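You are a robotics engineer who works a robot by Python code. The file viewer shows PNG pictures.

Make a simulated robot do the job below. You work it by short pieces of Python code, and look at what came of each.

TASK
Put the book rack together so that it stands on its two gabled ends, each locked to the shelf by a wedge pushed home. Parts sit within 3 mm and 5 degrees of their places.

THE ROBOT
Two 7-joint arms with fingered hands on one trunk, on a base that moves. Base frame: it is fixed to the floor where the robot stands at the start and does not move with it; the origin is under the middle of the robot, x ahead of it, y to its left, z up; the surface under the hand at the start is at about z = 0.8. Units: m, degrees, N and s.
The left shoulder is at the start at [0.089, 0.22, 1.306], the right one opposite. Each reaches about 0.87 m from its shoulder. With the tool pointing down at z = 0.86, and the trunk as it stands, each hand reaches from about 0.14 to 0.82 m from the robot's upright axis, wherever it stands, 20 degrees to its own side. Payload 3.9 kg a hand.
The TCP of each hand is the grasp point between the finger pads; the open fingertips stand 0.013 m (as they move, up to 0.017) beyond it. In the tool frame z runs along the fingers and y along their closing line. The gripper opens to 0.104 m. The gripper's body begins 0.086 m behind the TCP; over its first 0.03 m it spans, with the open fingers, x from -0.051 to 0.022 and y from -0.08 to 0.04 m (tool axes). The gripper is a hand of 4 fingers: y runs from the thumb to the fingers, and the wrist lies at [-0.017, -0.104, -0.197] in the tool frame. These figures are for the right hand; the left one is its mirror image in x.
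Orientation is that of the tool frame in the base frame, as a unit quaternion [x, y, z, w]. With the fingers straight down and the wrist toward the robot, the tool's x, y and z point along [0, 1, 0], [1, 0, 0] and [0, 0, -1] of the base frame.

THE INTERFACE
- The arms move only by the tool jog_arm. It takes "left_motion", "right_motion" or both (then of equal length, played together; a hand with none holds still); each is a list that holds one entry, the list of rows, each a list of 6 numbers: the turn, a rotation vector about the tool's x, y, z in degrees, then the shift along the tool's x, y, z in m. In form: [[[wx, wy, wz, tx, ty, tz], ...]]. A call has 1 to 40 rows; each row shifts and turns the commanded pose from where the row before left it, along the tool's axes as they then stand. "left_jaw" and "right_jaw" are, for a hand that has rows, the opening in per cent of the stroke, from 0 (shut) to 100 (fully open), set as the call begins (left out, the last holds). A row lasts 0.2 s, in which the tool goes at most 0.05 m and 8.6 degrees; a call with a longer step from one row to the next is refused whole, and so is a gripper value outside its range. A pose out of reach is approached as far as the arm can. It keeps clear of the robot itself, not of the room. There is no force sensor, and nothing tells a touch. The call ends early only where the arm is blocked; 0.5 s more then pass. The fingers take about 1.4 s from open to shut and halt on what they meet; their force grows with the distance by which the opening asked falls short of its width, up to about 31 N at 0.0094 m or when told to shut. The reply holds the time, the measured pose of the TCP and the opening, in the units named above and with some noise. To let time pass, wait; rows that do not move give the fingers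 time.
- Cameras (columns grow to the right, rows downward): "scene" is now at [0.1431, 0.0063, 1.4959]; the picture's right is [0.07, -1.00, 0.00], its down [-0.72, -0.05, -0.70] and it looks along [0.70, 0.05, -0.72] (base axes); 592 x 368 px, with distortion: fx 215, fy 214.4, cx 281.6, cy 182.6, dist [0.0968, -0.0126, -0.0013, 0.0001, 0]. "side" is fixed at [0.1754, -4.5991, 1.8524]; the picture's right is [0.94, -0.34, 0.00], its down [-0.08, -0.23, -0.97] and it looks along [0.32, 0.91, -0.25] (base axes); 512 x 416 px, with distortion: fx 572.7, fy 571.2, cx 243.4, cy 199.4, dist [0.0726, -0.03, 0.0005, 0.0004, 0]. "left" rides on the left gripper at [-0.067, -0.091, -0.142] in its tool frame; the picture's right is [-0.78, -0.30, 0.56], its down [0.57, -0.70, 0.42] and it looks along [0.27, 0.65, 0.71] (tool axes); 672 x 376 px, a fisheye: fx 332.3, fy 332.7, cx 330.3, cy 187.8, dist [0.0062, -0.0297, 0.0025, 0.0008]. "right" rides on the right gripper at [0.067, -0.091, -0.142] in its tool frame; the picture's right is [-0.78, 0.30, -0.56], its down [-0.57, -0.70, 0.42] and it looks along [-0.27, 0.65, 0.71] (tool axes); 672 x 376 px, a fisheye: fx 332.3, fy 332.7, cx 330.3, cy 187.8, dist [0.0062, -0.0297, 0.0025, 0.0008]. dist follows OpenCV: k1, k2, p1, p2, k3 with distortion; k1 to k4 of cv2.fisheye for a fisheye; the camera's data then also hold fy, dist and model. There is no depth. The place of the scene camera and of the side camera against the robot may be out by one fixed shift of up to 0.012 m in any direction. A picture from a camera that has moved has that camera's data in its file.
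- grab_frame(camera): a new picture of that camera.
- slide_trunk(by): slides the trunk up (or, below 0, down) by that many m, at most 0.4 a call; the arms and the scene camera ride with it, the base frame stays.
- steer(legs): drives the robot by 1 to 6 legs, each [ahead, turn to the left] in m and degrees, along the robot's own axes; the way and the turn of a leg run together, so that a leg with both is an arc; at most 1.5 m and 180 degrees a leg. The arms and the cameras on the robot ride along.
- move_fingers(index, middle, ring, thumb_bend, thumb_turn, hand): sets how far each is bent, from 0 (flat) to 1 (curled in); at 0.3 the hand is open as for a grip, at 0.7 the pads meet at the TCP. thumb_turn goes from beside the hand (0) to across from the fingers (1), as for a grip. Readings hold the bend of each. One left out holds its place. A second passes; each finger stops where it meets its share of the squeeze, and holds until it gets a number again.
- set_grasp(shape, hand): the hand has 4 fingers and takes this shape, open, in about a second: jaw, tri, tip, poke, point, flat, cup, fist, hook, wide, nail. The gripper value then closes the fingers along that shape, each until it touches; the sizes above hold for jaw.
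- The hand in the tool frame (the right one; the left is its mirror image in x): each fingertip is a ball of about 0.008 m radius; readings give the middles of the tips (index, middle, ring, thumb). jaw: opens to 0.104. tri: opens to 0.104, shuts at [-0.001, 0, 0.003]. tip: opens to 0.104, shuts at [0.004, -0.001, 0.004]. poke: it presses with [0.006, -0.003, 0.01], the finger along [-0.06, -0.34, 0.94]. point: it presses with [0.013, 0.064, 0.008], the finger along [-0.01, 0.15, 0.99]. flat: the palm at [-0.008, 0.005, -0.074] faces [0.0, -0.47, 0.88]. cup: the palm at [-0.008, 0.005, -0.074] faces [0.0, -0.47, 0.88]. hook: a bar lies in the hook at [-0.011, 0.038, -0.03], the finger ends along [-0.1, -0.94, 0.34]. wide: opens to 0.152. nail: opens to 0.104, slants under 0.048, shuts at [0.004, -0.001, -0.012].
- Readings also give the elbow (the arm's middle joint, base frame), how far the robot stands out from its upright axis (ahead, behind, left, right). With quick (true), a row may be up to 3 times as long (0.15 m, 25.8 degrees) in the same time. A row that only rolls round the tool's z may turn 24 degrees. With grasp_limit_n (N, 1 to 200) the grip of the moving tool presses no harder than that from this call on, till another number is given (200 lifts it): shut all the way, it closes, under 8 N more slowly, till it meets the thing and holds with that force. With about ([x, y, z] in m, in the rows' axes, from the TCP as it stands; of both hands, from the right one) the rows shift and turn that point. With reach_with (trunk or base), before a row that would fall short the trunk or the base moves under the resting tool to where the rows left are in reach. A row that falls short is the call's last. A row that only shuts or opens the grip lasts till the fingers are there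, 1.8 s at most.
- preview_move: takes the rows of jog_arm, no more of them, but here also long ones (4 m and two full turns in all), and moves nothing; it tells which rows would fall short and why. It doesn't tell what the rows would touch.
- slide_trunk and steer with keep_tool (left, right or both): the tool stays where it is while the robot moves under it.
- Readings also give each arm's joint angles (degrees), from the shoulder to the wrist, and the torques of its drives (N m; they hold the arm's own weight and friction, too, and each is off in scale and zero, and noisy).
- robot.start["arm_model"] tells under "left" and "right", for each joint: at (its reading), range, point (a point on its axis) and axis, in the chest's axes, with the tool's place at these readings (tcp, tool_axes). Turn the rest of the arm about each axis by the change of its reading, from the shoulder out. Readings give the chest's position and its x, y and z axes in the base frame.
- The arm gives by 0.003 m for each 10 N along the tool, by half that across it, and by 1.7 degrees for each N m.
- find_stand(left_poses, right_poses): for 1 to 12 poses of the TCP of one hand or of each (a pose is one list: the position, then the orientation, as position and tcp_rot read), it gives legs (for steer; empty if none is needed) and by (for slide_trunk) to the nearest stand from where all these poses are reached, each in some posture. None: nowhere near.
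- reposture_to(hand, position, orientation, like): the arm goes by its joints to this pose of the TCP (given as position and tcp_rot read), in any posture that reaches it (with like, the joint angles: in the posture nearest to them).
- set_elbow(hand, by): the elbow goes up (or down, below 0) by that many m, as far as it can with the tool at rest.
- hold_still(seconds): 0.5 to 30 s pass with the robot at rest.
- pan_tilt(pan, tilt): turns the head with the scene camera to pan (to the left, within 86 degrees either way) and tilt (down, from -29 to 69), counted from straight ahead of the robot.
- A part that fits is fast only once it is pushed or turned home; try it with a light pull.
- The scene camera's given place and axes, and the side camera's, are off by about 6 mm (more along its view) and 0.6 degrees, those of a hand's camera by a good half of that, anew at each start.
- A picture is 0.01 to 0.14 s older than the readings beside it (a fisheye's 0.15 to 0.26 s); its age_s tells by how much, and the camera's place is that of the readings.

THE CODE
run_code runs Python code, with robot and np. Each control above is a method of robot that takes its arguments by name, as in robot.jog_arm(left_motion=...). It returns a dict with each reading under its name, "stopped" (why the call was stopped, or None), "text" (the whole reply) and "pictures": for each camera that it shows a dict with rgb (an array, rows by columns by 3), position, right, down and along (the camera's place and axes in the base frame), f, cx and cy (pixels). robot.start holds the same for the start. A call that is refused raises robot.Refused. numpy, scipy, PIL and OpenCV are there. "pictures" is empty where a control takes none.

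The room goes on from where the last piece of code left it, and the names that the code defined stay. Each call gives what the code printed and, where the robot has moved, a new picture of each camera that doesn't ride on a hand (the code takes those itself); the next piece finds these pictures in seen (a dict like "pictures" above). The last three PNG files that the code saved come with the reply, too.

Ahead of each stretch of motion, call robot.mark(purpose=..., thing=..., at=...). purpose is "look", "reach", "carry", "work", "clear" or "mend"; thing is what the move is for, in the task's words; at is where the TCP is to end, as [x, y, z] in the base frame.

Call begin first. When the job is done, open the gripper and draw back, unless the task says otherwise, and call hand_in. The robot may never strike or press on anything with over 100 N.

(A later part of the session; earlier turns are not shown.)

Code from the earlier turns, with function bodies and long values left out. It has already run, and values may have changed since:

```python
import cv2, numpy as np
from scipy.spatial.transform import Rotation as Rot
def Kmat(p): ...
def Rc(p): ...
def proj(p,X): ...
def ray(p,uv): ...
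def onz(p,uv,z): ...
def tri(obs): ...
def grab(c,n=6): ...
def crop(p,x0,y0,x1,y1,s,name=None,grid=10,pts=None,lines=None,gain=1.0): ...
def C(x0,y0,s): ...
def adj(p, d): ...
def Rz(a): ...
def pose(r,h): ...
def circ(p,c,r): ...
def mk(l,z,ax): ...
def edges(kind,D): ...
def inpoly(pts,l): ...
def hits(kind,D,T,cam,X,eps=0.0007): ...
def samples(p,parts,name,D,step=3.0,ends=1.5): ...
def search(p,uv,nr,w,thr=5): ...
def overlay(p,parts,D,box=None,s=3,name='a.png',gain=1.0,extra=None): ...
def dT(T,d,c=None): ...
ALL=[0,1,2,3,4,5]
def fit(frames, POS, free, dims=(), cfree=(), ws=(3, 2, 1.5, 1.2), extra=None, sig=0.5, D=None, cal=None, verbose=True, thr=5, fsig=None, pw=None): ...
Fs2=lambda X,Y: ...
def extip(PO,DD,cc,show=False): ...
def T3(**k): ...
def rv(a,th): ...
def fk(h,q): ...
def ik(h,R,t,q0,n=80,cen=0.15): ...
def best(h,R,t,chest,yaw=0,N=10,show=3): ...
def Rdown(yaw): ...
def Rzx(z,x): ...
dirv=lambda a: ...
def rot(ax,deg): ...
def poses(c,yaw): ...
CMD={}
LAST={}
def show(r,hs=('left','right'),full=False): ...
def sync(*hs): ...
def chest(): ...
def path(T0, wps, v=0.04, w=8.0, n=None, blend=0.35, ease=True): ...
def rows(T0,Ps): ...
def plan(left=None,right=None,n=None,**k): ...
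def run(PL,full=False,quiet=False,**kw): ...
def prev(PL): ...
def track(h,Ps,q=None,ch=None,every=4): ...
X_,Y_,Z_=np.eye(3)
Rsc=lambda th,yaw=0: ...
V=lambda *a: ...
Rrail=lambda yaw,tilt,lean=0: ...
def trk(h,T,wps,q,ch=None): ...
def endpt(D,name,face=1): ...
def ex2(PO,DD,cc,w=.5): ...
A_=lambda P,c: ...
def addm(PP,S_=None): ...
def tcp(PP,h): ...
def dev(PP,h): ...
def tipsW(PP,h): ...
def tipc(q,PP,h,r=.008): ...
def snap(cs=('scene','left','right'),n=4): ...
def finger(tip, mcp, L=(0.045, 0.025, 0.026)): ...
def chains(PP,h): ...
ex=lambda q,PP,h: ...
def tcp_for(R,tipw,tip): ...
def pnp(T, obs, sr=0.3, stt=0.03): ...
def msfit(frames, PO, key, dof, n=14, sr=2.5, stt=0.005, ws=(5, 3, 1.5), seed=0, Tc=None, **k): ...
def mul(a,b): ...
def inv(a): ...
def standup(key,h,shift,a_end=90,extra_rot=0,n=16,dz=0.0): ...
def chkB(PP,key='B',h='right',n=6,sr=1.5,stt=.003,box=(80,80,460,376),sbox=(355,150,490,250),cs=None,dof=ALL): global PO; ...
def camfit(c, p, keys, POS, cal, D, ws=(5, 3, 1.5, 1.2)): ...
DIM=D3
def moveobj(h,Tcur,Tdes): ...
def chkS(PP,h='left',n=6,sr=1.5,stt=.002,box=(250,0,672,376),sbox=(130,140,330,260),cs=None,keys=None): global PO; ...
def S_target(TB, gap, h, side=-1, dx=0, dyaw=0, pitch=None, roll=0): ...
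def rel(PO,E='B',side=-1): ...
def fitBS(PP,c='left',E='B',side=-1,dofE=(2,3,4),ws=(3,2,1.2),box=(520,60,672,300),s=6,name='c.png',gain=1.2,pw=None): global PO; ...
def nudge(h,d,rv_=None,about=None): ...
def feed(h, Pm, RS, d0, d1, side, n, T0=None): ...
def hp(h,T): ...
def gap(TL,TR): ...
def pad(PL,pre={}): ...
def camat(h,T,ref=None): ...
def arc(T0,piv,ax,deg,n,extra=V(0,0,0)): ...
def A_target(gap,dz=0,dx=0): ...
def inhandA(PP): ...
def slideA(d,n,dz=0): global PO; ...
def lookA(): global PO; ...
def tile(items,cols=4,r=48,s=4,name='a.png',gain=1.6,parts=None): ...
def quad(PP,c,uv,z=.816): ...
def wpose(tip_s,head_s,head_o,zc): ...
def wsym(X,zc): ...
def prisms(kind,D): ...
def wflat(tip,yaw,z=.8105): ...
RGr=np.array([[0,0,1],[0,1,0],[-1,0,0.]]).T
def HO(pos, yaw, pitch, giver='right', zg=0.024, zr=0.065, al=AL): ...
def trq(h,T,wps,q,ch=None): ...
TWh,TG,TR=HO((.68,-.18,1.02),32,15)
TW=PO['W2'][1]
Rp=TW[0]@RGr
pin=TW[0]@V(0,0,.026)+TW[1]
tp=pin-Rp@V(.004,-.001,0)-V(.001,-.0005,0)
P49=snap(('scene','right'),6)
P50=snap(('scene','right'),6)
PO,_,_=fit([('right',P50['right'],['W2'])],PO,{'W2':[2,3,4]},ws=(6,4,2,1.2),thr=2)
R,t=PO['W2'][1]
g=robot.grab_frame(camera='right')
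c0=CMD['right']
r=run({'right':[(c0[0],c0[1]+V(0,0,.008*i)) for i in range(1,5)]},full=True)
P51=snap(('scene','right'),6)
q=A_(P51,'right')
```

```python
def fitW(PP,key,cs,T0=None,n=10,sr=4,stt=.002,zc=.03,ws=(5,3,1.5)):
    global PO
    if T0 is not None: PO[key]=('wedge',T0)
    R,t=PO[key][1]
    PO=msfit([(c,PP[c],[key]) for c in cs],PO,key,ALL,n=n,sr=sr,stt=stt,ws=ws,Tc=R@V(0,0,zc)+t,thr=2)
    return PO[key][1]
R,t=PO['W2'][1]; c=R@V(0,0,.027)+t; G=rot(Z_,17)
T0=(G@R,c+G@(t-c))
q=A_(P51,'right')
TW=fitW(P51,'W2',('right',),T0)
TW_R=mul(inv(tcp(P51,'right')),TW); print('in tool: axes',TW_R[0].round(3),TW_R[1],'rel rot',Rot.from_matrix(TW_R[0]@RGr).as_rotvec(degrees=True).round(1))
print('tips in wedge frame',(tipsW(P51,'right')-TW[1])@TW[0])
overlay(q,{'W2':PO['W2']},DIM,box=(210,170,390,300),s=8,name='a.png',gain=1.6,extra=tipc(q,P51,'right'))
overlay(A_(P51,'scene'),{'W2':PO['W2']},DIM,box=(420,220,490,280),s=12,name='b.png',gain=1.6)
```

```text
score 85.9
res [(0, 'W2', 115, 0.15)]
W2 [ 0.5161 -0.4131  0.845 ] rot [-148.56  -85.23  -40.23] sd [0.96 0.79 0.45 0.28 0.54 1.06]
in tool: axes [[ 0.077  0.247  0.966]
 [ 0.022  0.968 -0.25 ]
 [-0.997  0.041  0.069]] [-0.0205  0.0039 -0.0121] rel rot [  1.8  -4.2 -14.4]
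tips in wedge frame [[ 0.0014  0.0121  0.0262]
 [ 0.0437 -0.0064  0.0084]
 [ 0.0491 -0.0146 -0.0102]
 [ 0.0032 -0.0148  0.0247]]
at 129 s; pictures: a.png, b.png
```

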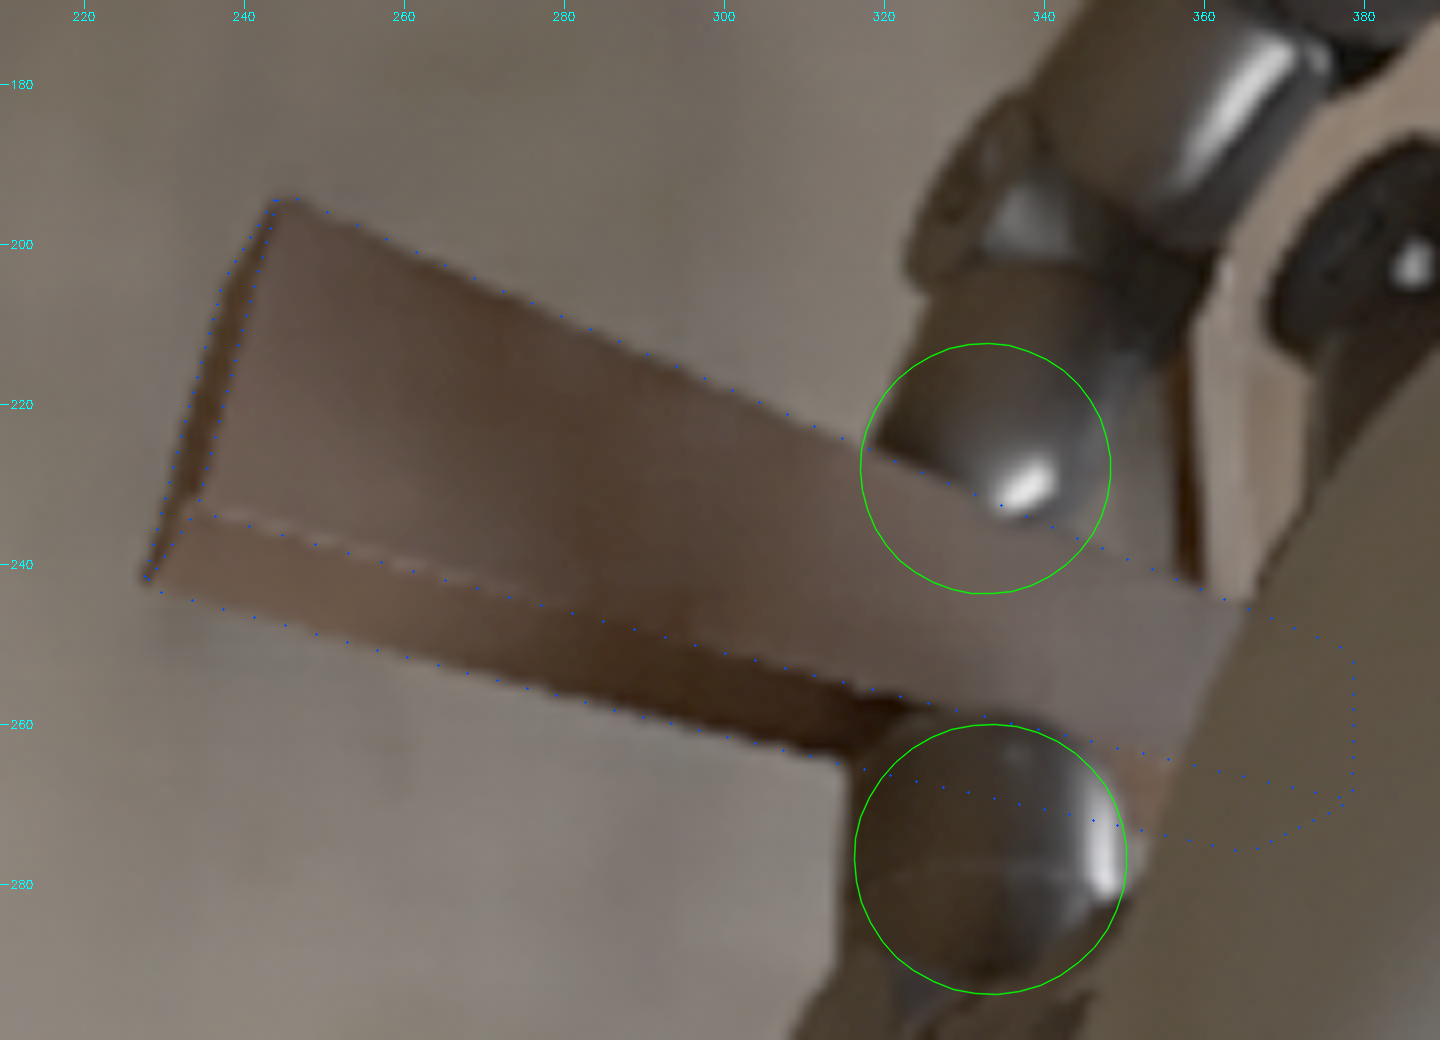

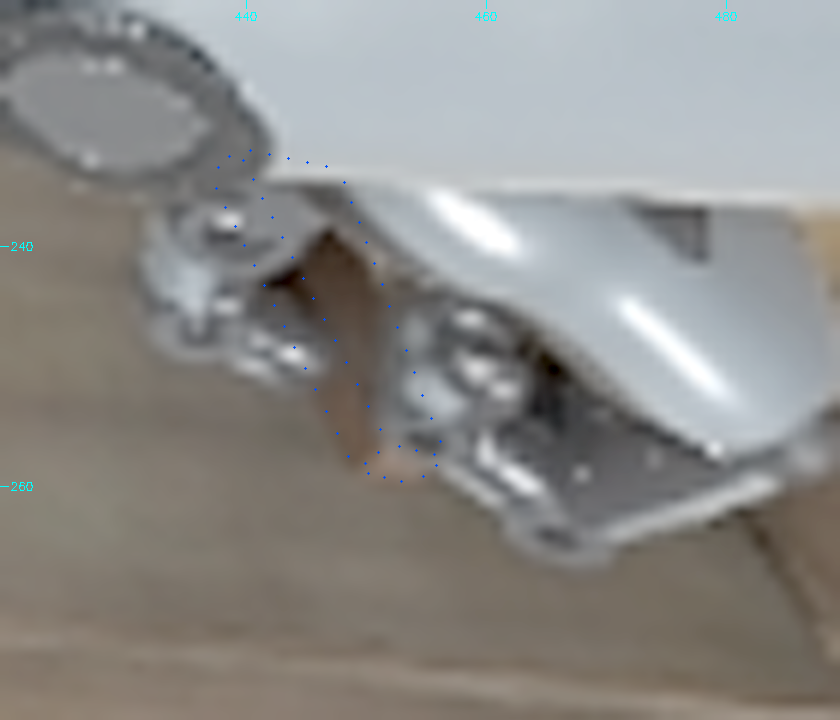

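```python
def RECV(TW,h,al=12,tw=16,zr=.066,yo=.002,pin=None):
    # receiver's pose for wedge pose TW (x_w toward the giver = receiver's thumb side)
    s=1 if h=='left' else -1
    B=TW[0]@np.c_[-X_,-Y_,Z_].T
    RR=B@rot(X_,-s*al)@rot(Z_,s*tw)@Rdown(0)
    p=TW[0]@V(0,0,zr)+TW[1]+B@V(0,s*yo,0)
    return RR,p-RR@(V(-s*.004,-.002,.0035) if pin is None else pin)
def WH(pos,yaw,pitch,roll=0):
    RW=Rz(np.radians(yaw))@rot(Y_,pitch)@rot(X_,roll)@np.c_[-X_,-Y_,Z_]; return RW,np.array(pos)-RW@V(0,0,.066)
qR=np.radians(LAST['right_joint angles']); qL=np.radians(LAST['left_joint angles'])
for a_ in[((.68,-.18,1.02),22,15,0),((.68,-.18,1.02),28,15,0),((.68,-.18,1.02),28,15,-10),((.68,-.18,1.02),28,15,10),((.68,-.16,1.02),30,20,-8),((.68,-.18,1.02),25,8,-10)]:
    TWh=WH(*a_); TG=mul(TWh,inv(TW_R)); TR=RECV(TWh,'left')
    a=trq('right',CMD['right'],[nudge('right',V(0,0,.03)),TG],qR); b=trq('left',CMD['left'],[(TR[0],TR[1]+TWh[0][:,2]*.07),TR],qL)
    print(a_,'R e%.3f m%.0f/%.0f'%a[1:4],np.degrees(a[0]).round(0),a[4][3].round(2),a[4][5].round(2),'L e%.3f m%.0f/%.0f'%b[1:4],np.degrees(b[0]).round(0),b[4][3].round(2),b[4][5].round(2))
```

```text
((0.68, -0.18, 1.02), 22, 15, 0) R e0.000 m13/4 [  0.  23. -32. 117. -43. -64. 159.] [ 0.19 -0.32  0.91] [ 0.46 -0.15  1.02] L e0.000 m23/19 [ 96.  12. -76.  71.  75. -92. 120.] [0.46 0.15 1.22] [ 0.62 -0.17  1.24]
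((0.68, -0.18, 1.02), 28, 15, 0) R e0.000 m14/4 [ -1.  28. -31. 119. -37. -59. 158.] [ 0.18 -0.34  0.92] [ 0.46 -0.17  1.02] L e0.000 m22/17 [ 97.  11. -77.  70.  77. -93. 126.] [0.46 0.14 1.23] [ 0.62 -0.17  1.24]
((0.68, -0.18, 1.02), 28, 15, -10) R e0.000 m13/5 [ -2.  31. -30. 116. -44. -52. 159.] [ 0.18 -0.36  0.93] [ 0.46 -0.18  1.  ] L e0.000 m26/19 [ 90.  17. -73.  82.  68. -89. 135.] [0.47 0.18 1.21] [ 0.6  -0.14  1.23]
((0.68, -0.18, 1.02), 28, 15, 10) R e0.000 m15/4 [  0.  24. -30. 122. -31. -65. 157.] [ 0.19 -0.33  0.91] [ 0.46 -0.16  1.04] L e0.000 m19/15 [103.   1. -82.  53.  84. -96. 114.] [0.44 0.09 1.24] [ 0.64 -0.2   1.24]
((0.68, -0.16, 1.02), 30, 20, -8) R e0.000 m15/5 [  4.  37. -37. 120. -35. -62. 157.] [ 0.21 -0.38  0.95] [ 0.46 -0.17  1.02] L e0.000 m25/19 [ 91.  20. -72.  82.  74. -90. 133.] [0.47 0.2  1.21] [ 0.62 -0.12  1.23]
((0.68, -0.18, 1.02), 25, 8, -10) R e0.000 m11/4 [ -7.  13. -23. 110. -61. -40. 161.] [ 0.15 -0.28  0.9 ] [ 0.47 -0.17  0.98] L e0.000 m24/19 [ 89.  16. -74.  85.  60. -91. 134.] [0.47 0.18 1.2 ] [ 0.58 -0.15  1.22]
at 129 s; pictures: none, as the robot has not moved
```

```python
TWh=WH((.68,-.18,1.02),28,15,-5); TG=mul(TWh,inv(TW_R)); TR=RECV(TWh,'left'); up=TWh[0][:,2]
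pr_=path(CMD['right'],[nudge('right',V(0,0,.05)),TG],v=.035,w=7.5)
pl=path(CMD['left'],[(TR[0],TR[1]+up*.10),(TR[0],TR[1]+up*.04)],v=.035,w=7)
PL=pad({'left':pl,'right':pr_},{'left':max(0,len(pr_)-len(pl)+2)})
print(len(pl),len(pr_),np.array([gap(a,b) for a,b in zip(PL['left'],PL['right'])]).round(3))
r=prev(PL)
if 'every row is in reach' in r:
    robot.mark(purpose='carry',thing='wedge',at=list(TG[1]))
    r=run(PL,full=True,left_jaw=30)
    P52=snap(('scene','left','right'),6); dev(P52,'right'); dev(P52,'left')
    TW=fitW(P52,'W2',('right',),mul(tcp(P52,'right'),TW_R),n=5,sr=2)
    TW_R2=mul(inv(tcp(P52,'right')),TW); print('in tool',TW_R2[1],'rel rot',Rot.from_matrix(TW_R2[0]@RGr).as_rotvec(degrees=True).round(1))
    print('left tips in wedge frame',(tipsW(P52,'left')-TW[1])@TW[0])
    q=A_(P52,'right'); overlay(q,{'W2':PO['W2']},DIM,box=(0,0,450,376),s=3,name='a.png',gain=1.4,extra=tipc(q,P52,'left'))
    q=A_(P52,'left'); overlay(q,{'W2':PO['W2']},DIM,box=(220,100,620,376),s=3,name='b.png',gain=1.4,extra=tipc(q,P52,'left')+tipc(q,P52,'right'))
```

```text
16 16 [0.343 0.342 0.333 0.293 0.248 0.212 0.187 0.175 0.176 0.175 0.143 0.117 0.101 0.095 0.099 0.087 0.064 0.053]
every row is in reach
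left fingertips at the last pose, as now bent (base frame): [[0.733, -0.136, 1.041], [0.679, -0.143, 1.102], [0.664, -0.129, 1.107], [0.645, -0.204, 1.079]]
right fingertips at the last pose, as now bent (base frame): [[0.678, -0.2, 0.983], [0.63, -0.206, 0.975], [0.618, -0.205, 0.958], [0.664, -0.177, 0.98]]
t 133.5 stopped None
left [ 0.6862 -0.1646  1.0605] w 0.0311  dev mm [1.  0.5 0.4] deg [ 0.29 -0.05 -0.08] 
   q [91.5, 12.4, -65.6, 73.7, 66.9, -98.3, 125.7] elb [0.4654, 0.1617, 1.2087] bend [0.58, 0.93, 0.95, 0.59, 1.0]
   tips [[-0.0093, 0.0235, 0.0042], [0.0109, -0.0037, -0.0466], [0.0299, -0.0067, -0.0534], [0.0006, -0.0251, 0.0035]] 
   tau [17.14, 4.98, 7.0, 1.01, -1.3, -0.07, -0.2]
right [ 0.683  -0.1865  0.9735] w 0.0091  dev mm [ 1.4 -0.9 -1.2] deg [ 0.03  0.45 -0.18] 
   q [7.1, 45.7, -40.9, 119.0, -35.6, -63.5, 172.7] elb [0.2161, -0.4145, 0.9758] bend [0.75, 0.99, 1.0, 0.5, 1.0]
   tips [[0.0076, 0.0095, -0.012], [-0.0109, -0.0019, -0.0549], [-0.0305, -0.0051, -0.0631], [0.0014, -0.0161, -0.0127]] 
   tau [9.22, 3.64, 6.44, 6.22, -1.32, 0.16, 0.04]
right tcp [ 0.6815 -0.1867  0.9751] dev [-0.2 -1.1  0.4] [ 0.07  0.4  -0.19]
left tcp [ 0.687  -0.1635  1.0598] dev [ 1.7  1.6 -0.3] [ 0.28  0.01 -0.13]
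score 76.1
res [(0, 'W2', 114, 0.16)]
W2 [ 0.6665 -0.1928  0.9576] rot [   2.47  -15.9  -151.55] sd [0.4  1.07 1.33 1.31 0.23 0.38]
in tool [-0.0202  0.0023 -0.0124] rel rot [  2.3  -4.9 -12.3]
left tips in wedge frame [[-0.0278 -0.0077  0.1047]
 [ 0.0044 -0.032   0.1505]
 [ 0.0124 -0.0506  0.1526]
 [ 0.0217 -0.0046  0.1054]]
at 134 s; pictures: scene, side, a.png, b.png
```

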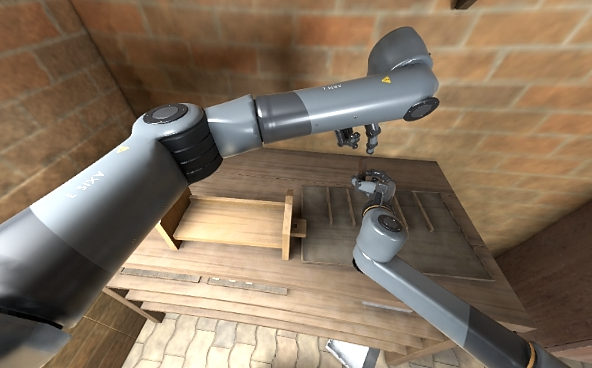

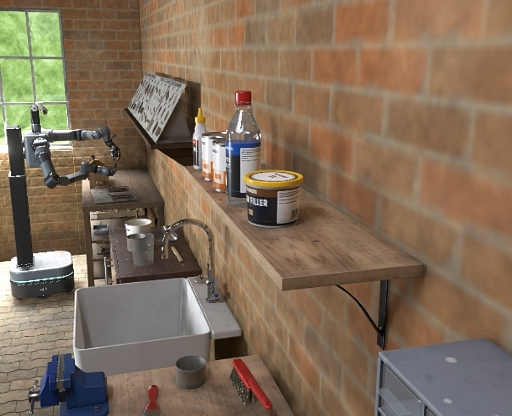

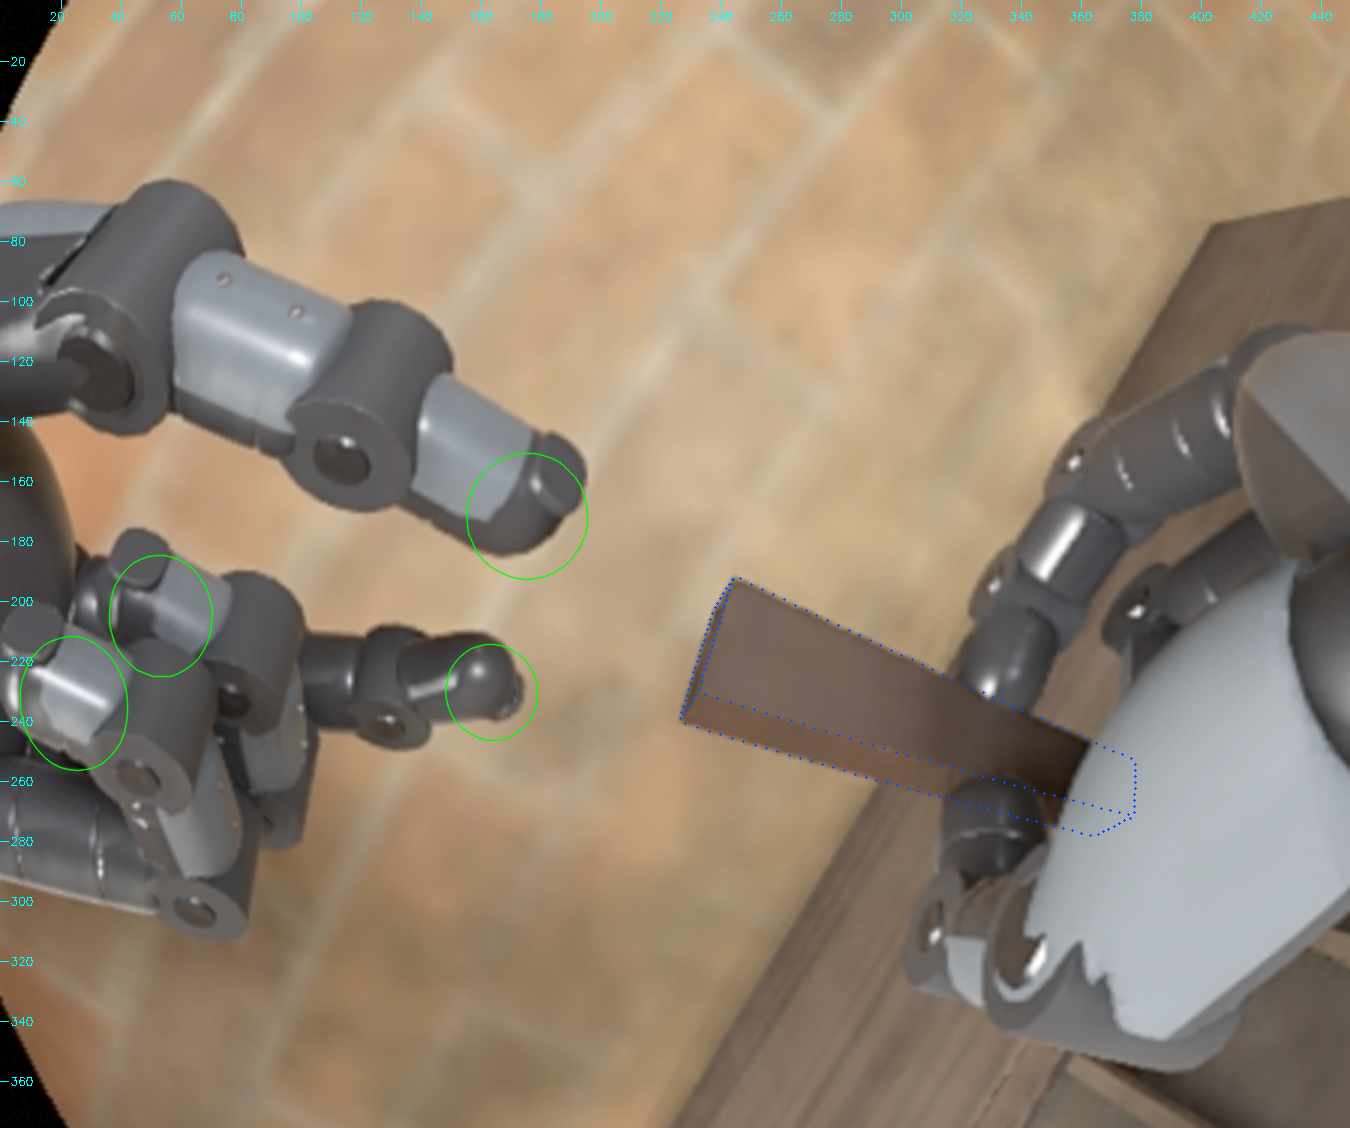

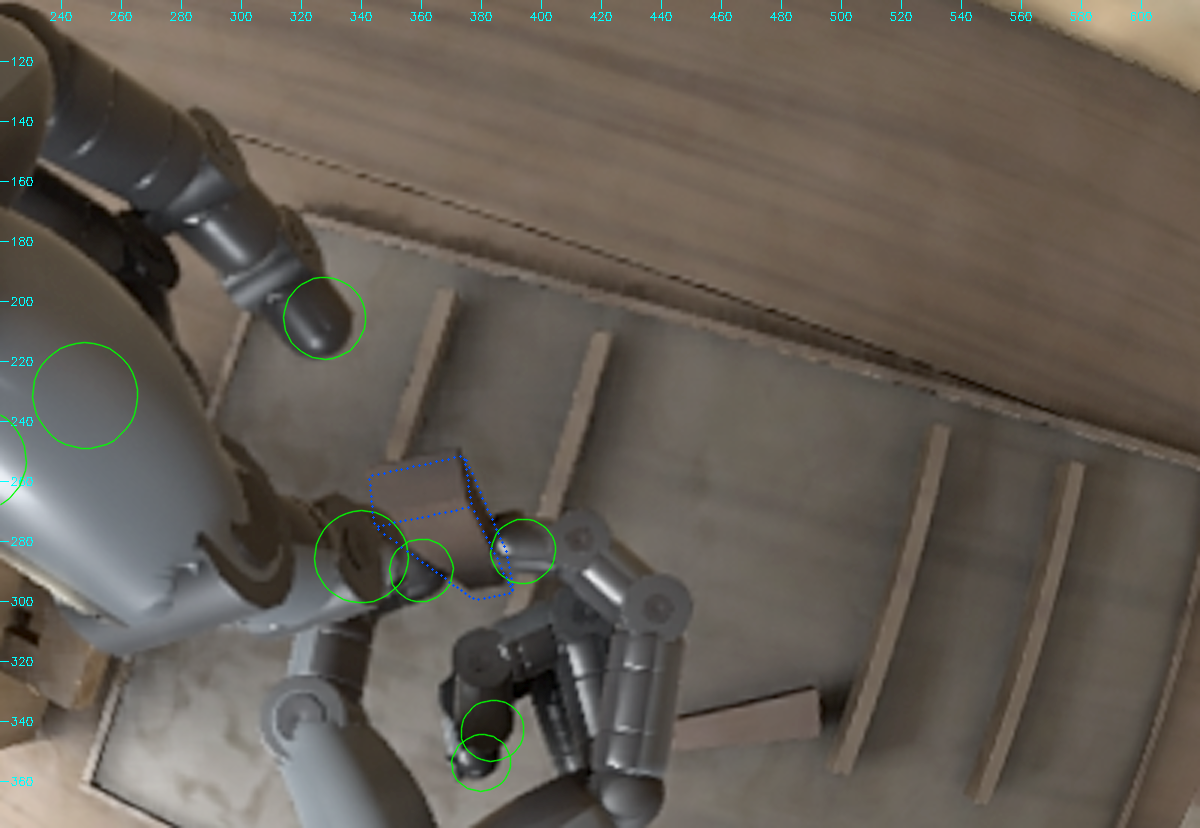

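```python
P_,_,_=fit([('left',P52['left'],['W2'])],PO,{'W2':[3,4,5]},ws=(5,3,2,1.2),thr=2,pw={'W2':(.02,.004)})
dL=P_['W2'][1][1]-TW[1]; print('shift in wedge axes',dL@TW[0])
P6d,_,_=fit([('left',P52['left'],['W2'])],P_,{'W2':ALL},ws=(2,1.2),thr=2,pw={'W2':(.05,.004)}); print('rot diff',Rot.from_matrix(TW[0].T@P6d['W2'][1][0]).as_rotvec(degrees=True))
qL_=A_(P52,'left'); qR_=A_(P52,'right'); hc=TW[0]@V(0,0,.075)+TW[1]
uvh=proj(qL_,(hc+dL)[None])[0]; ti=tipsW(P52,'left')
from scipy.optimize import least_squares
def rs(d): return np.r_[(proj(qL_,(hc+d)[None])[0]-uvh)/.5,(proj(qR_,(ti[0]-d)[None])[0]-V(160.5,226.5,0)[:2])/1.5,d/.004]
s=least_squares(rs,np.zeros(3),x_scale=.001); dLR=s.x; print('offset',dLR,dLR@TW[0],s.fun.round(2))
overlay(qL_,{'W2':P_['W2']},DIM,box=(320,230,420,320),s=10,name='a.png',gain=1.6)
crop(qR_,120,130,260,260,8,'b.png',gain=1.5,lines=[circ(qR_,c-dLR,.007) for c in ti[[0,3]]])
```

```text
res [(0, 'W2', 42, 0.23)]
W2 [ 0.6682 -0.1907  0.9567] rot [   2.47  -15.9  -151.55] sd [0.24 0.47 2.78]
shift in wedge axes [-0.0026 -0.0011 -0.0001]
res [(0, 'W2', 39, 0.14)]
W2 [ 0.6682 -0.1908  0.9561] rot [   2.86  -15.9  -152.52] sd [1.26 1.13 1.49 1.27 1.33 3.16]
rot diff [ 0.1178 -0.0447 -0.9332]
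offset [ 0.0017  0.0022 -0.0022] [-0.003  -0.0012 -0.0013] [ 0.63  0.22  1.15 -1.05  0.42  0.54 -0.54]
at 134 s; pictures: a.png, b.png
```

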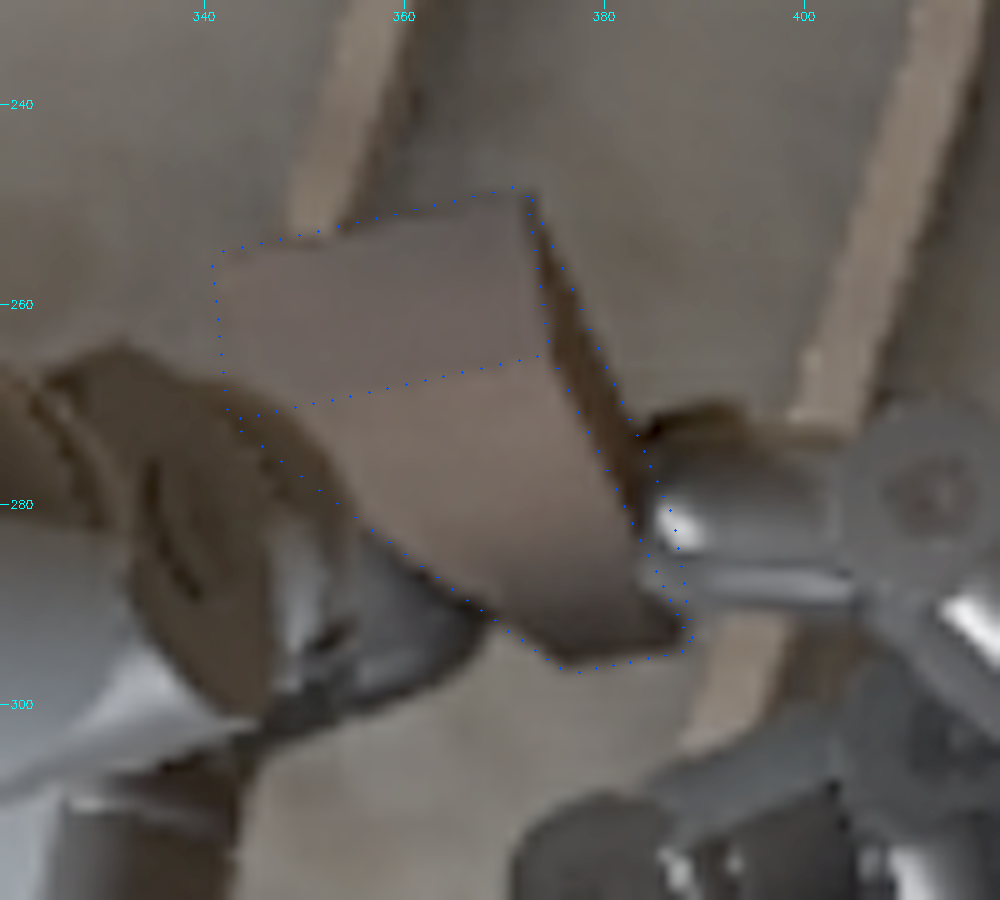

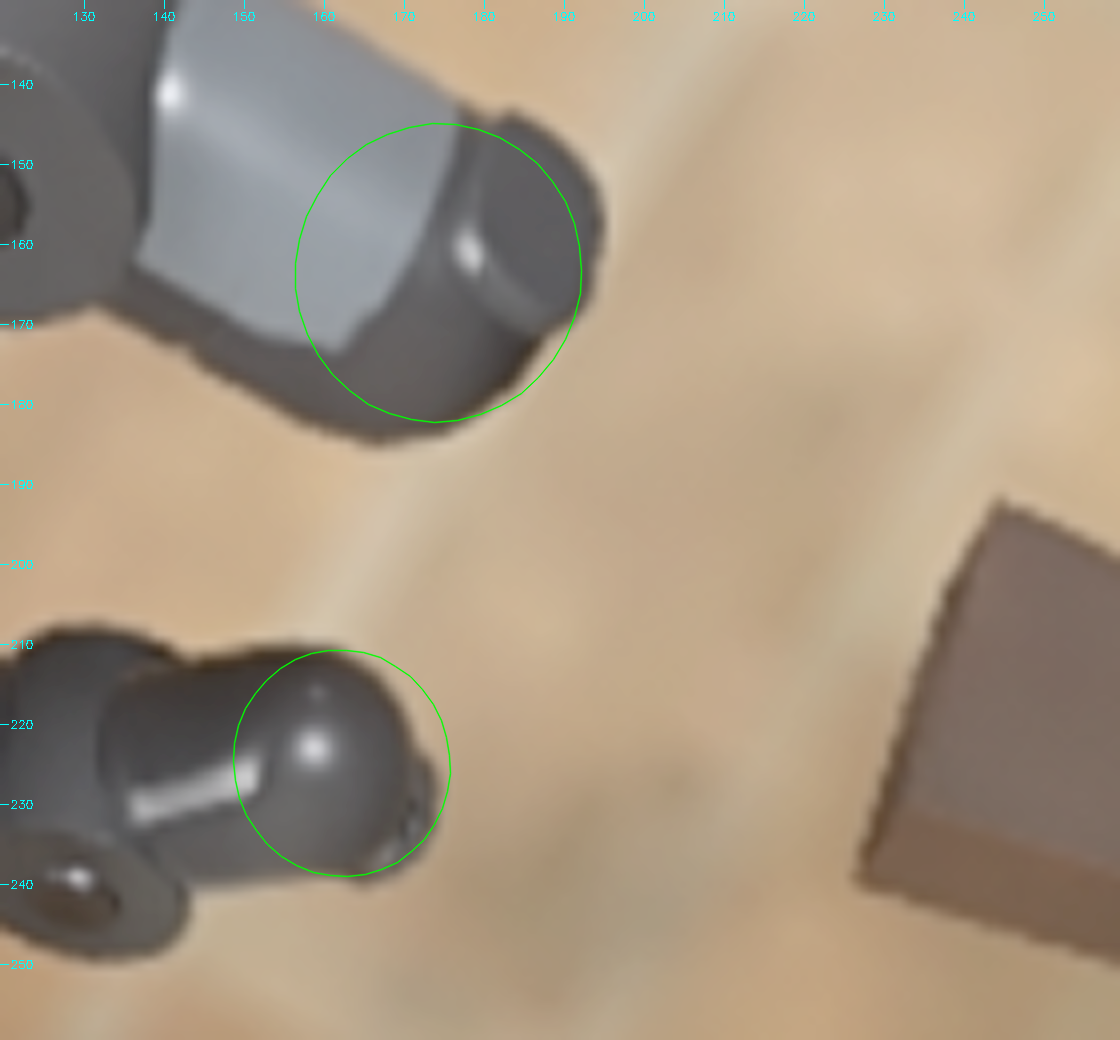

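```python
TWl=(TW[0],TW[1]+dLR); TR=RECV(TWl,'left',al=12,tw=17,zr=.064,yo=.002,pin=V(-.004,-.002,.0038))
Tc=mul(mul(TR,inv(tcp(P52,'left'))),CMD['left']); print(Tc[1]-CMD['left'][1],Rot.from_matrix(Tc[0]@CMD['left'][0].T).as_rotvec(degrees=True))
robot.mark(purpose='reach',thing='wedge',at=list(Tc[1]))
r=run(plan(left=[Tc],n=4),full=True,left_jaw=22)
P53=snap(('scene','left','right'),6); dev(P53,'right'); dev(P53,'left')
TW=fitW(P53,'W2',('right',),mul(tcp(P53,'right'),TW_R2),n=3,sr=1)
P_,_,_=fit([('left',P53['left'],['W2'])],dict(PO,W2=('wedge',(TW[0],TW[1]+dLR))),{'W2':[3,4,5]},ws=(3,2,1.2),thr=2,pw={'W2':(.02,.0015)})
T_=P_['W2'][1]; print('left tips in wedge frame',(tipsW(P53,'left')-T_[1])@T_[0])
q=A_(P53,'right'); overlay(q,{'W2':PO['W2']},DIM,box=(130,100,400,320),s=5,name='a.png',gain=1.4)
q=A_(P53,'left'); overlay(q,{'W2':P_['W2']},DIM,box=(280,170,460,340),s=6,name='b.png',gain=1.4,extra=tipc(q,P53,'left'))
```

```text
[-0.0069 -0.0093 -0.0407] [1.5444 2.2935 0.8465]
t 134.8 stopped None
left [ 0.6798 -0.1746  1.0195] w 0.0202  dev mm [ 1.5 -0.2  0.1] deg [ 0.07  0.07 -0.1 ] 
   q [92.9, 10.3, -71.9, 70.6, 71.6, -94.5, 127.6] elb [0.4628, 0.1503, 1.2105] bend [0.61, 0.93, 0.95, 0.62, 1.0]
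   tips [[-0.0081, 0.0183, 0.0043], [0.0109, -0.0037, -0.0466], [0.0299, -0.0067, -0.0534], [-0.0001, -0.0191, 0.0026]] 
   tau [16.67, 5.5, 6.68, 0.19, -1.4, -0.04, -0.3]
right tcp [ 0.6815 -0.1867  0.975 ] dev [-0.1 -1.1  0.3] [ 0.08  0.42 -0.19]
left tcp [ 0.6802 -0.174   1.0203] dev [1.9 0.4 0.9] [0.18 0.05 0.07]
score 48.1
res [(0, 'W2', 81, 0.24)]
W2 [ 0.6627 -0.1926  0.9588] rot [   0.06  -20.93 -152.29] sd [0.41 1.46 1.15 1.75 0.33 0.55]
res [(0, 'W2', 31, 0.49)]
W2 [ 0.6644 -0.1903  0.9568] rot [   0.06  -20.93 -152.29] sd [0.45 0.54 1.41]
left tips in wedge frame [[-0.0176 -0.0039  0.0652]
 [ 0.0133 -0.0277  0.109 ]
 [ 0.0222 -0.0461  0.1104]
 [ 0.0206 -0.0005  0.0644]]
at 135 s; pictures: scene, side, a.png, b.png
```

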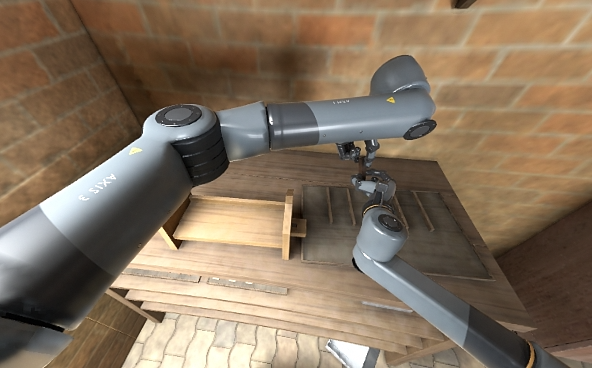

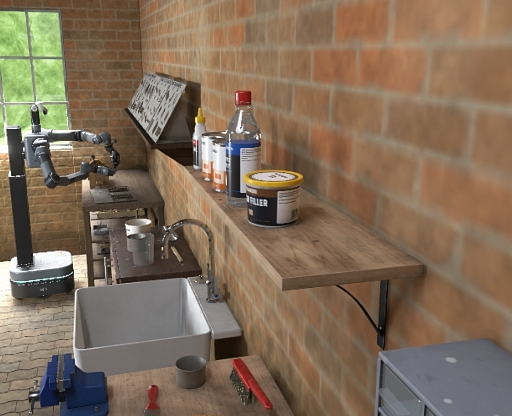

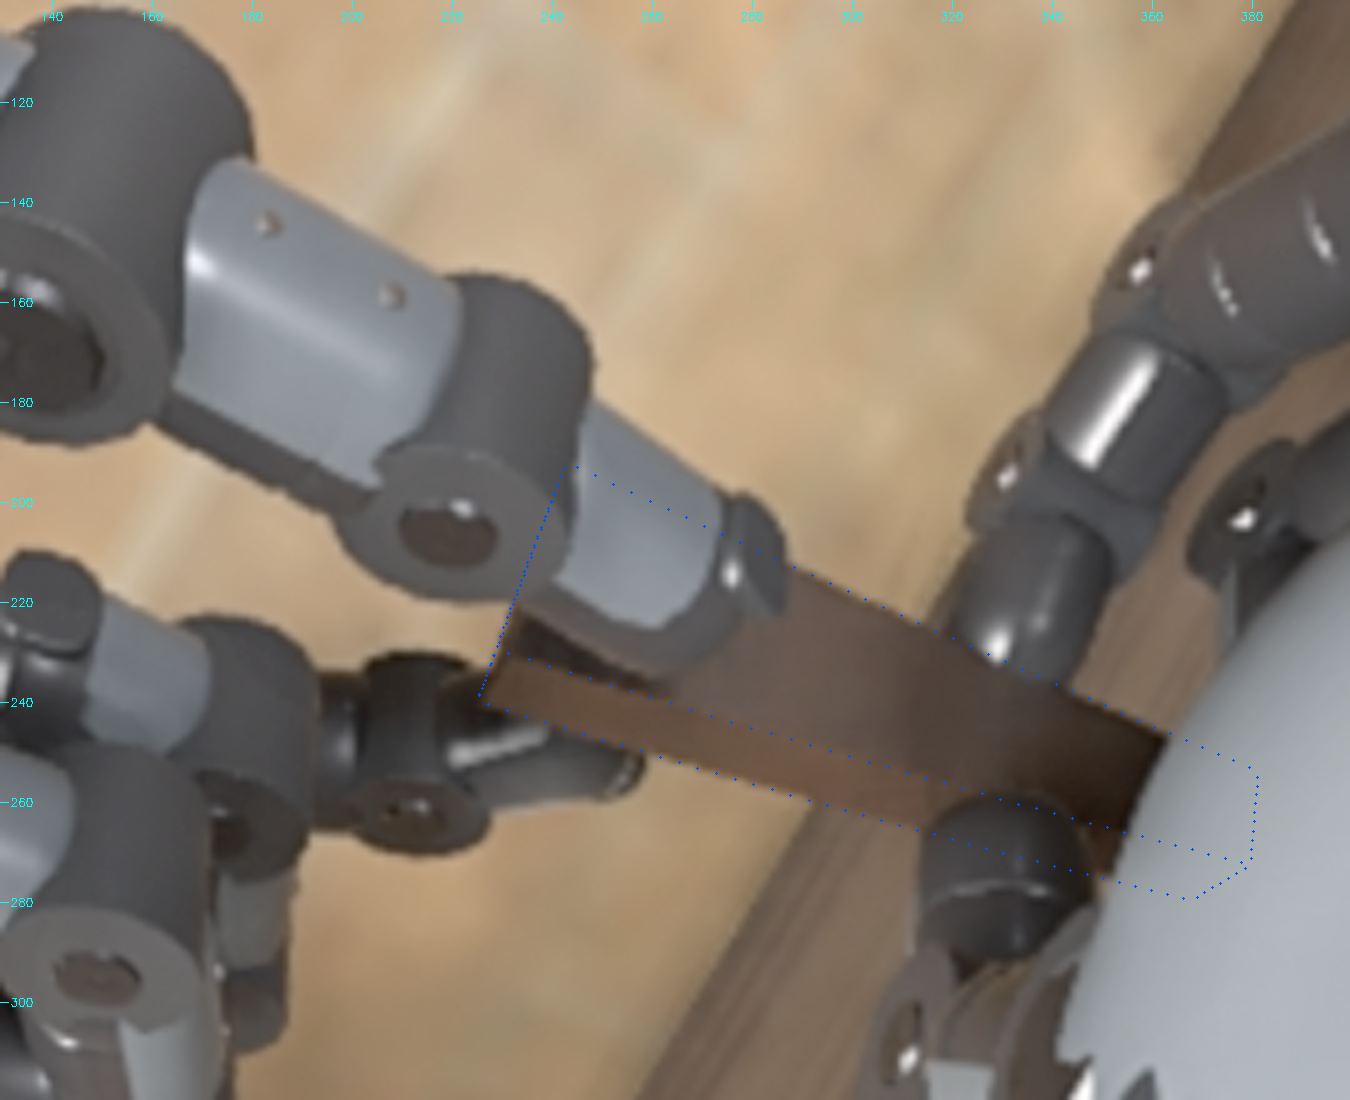

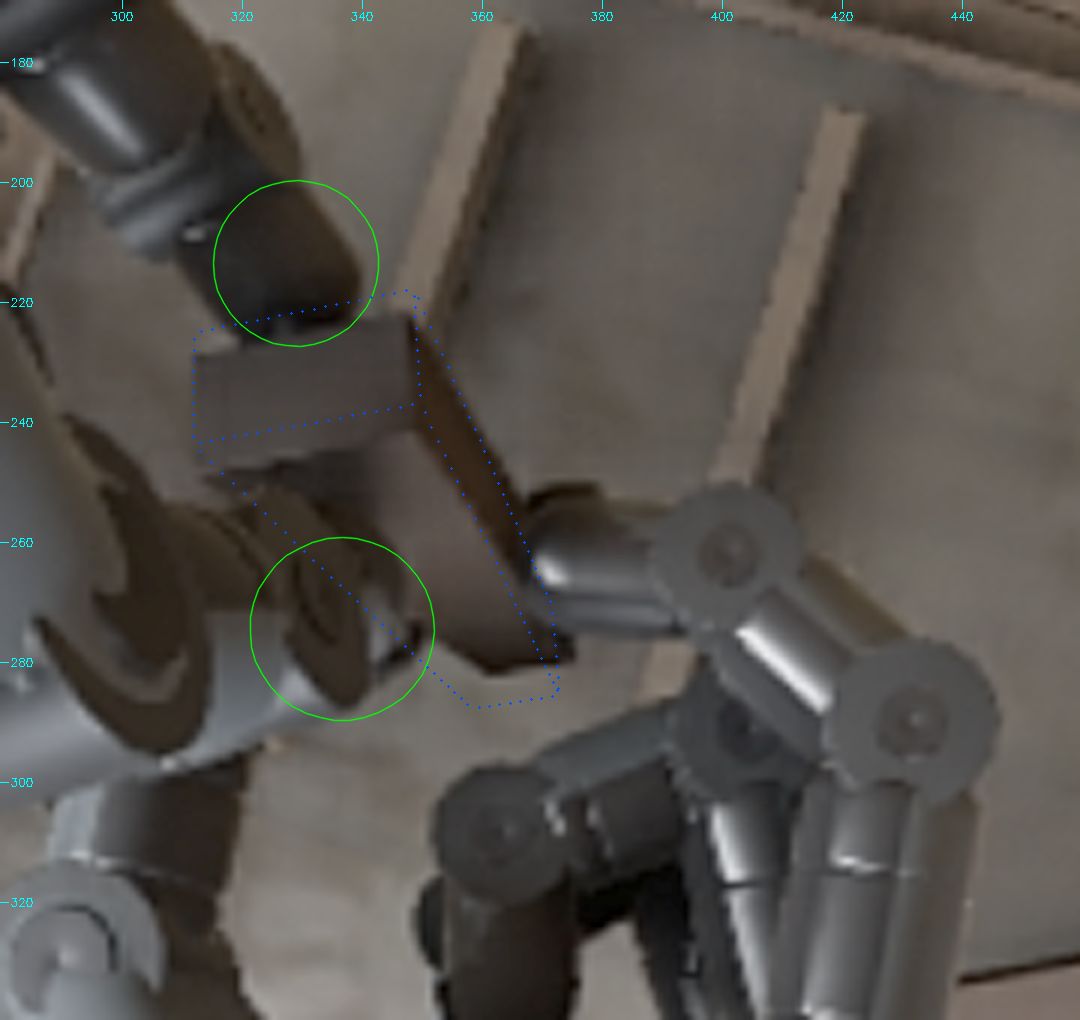

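```python
T0=mul(tcp(P53,'right'),TW_R2); T0=(T0[0],T0[1]+dLR)
P_,_,_=fit([('left',P53['left'],['W2'])],dict(PO,W2=('wedge',T0)),{'W2':ALL},ws=(3,2,1.2),thr=2,pw={'W2':(.015,.001)})
T_=P_['W2'][1]; print((T_[1]-T0[1])@T0[0],'left tips in wedge frame',(tipsW(P53,'left')-T_[1])@T_[0]); PO['W2']=P_['W2']
q=A_(P53,'left'); overlay(q,{'W2':P_['W2']},DIM,box=(290,190,400,310),s=9,name='b.png',gain=1.5,extra=tipc(q,P53,'left'))
```

```text
res [(0, 'W2', 46, 0.21)]
W2 [ 0.6687 -0.1907  0.9554] rot [   2.29  -16.2  -151.82] sd [0.46 0.35 0.7  0.27 0.48 0.96]
[-0.0004  0.0003  0.0001] left tips in wedge frame [[-0.0191 -0.0035  0.0641]
 [ 0.0079 -0.0256  0.1111]
 [ 0.0164 -0.0439  0.114 ]
 [ 0.019  -0.0003  0.0663]]
at 135 s; pictures: b.png
```

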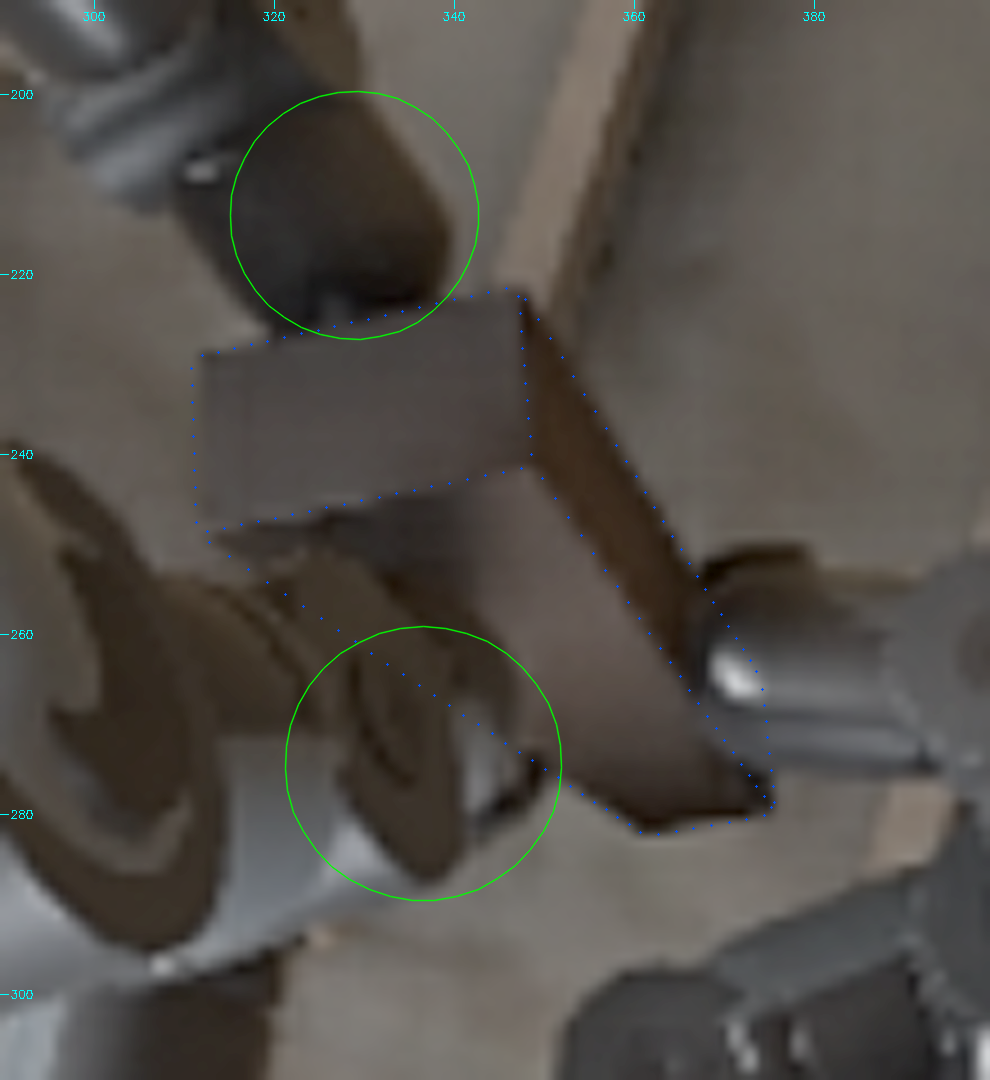

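```python
r=robot.jog_arm(left_motion=[[[0]*6]],left_jaw=0,grasp_limit_n=10); show(r,['left','right'],True)
P54=snap(('left','right'),6)
def fitWh(PP,key,h,T0,box=None,name='a.png',pw=(.06,.0015),ws=(5,3,2,1.2),s=9):
    global PO
    P_,_,_=fit([(h,PP[h],[key])],dict(PO,**{key:('wedge',T0)}),{key:ALL},ws=ws,thr=2,pw={key:pw},verbose=False)
    T_=P_[key][1]; PO[key]=P_[key]; print('moved',((T_[1]-T0[1])@T0[0]*1e3).round(1),Rot.from_matrix(T0[0].T@T_[0]).as_rotvec(degrees=True).round(1),'tips in wedge frame',((tipsW(PP,h)-T_[1])@T_[0])[[0,3]])
    q=A_(PP,h); overlay(q,{key:P_[key]},DIM,box=box or ((290,190,400,310) if h=='left' else (260,190,370,310)),s=s,name=name,gain=1.5); return T_
T_=fitWh(P54,'W2','left',PO['W2'][1])
crop(P54['right'],130,100,400,320,5,'b.png',gain=1.4)
```

```text
t 136.3 stopped None
left [ 0.6801 -0.1742  1.0194] w 0.0067  dev mm [1.8 0.2 0. ] deg [ 0.03 -0.04 -0.08] 
   q [92.9, 10.2, -71.9, 70.5, 71.5, -94.5, 127.6] elb [0.4628, 0.1503, 1.2105] bend [0.69, 0.97, 0.99, 0.66, 1.0]
   tips [[-0.0071, 0.0084, 0.0042], [0.0111, -0.0033, -0.0524], [0.0291, -0.0071, -0.06], [0.0016, -0.0126, 0.0014]] 
   tau [17.75, 5.08, 6.72, 0.66, -1.38, -0.22, -0.22]
right [ 0.6831 -0.1863  0.9738] w 0.0091  dev mm [ 1.5 -0.7 -0.9] deg [ 0.03  0.45 -0.18] 
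   q [7.1, 45.5, -40.6, 119.2, -35.5, -63.6, 172.2] elb [0.2188, -0.4116, 0.9712] bend [0.75, 0.99, 1.0, 0.5, 1.0]
   tips [[0.0076, 0.0095, -0.012], [-0.0109, -0.0019, -0.0549], [-0.0305, -0.0051, -0.0631], [0.0007, -0.0155, -0.0124]] 
   tau [8.57, 3.71, 6.28, 6.36, -1.16, 0.06, -0.01]
moved [-0.8 -0.5  0.6] [ 0.9  0.6 -1.7] tips in wedge frame [[-0.0096 -0.0004  0.0638]
 [ 0.0131 -0.0023  0.0663]]
at 136 s; pictures: scene, side, a.png, b.png
```

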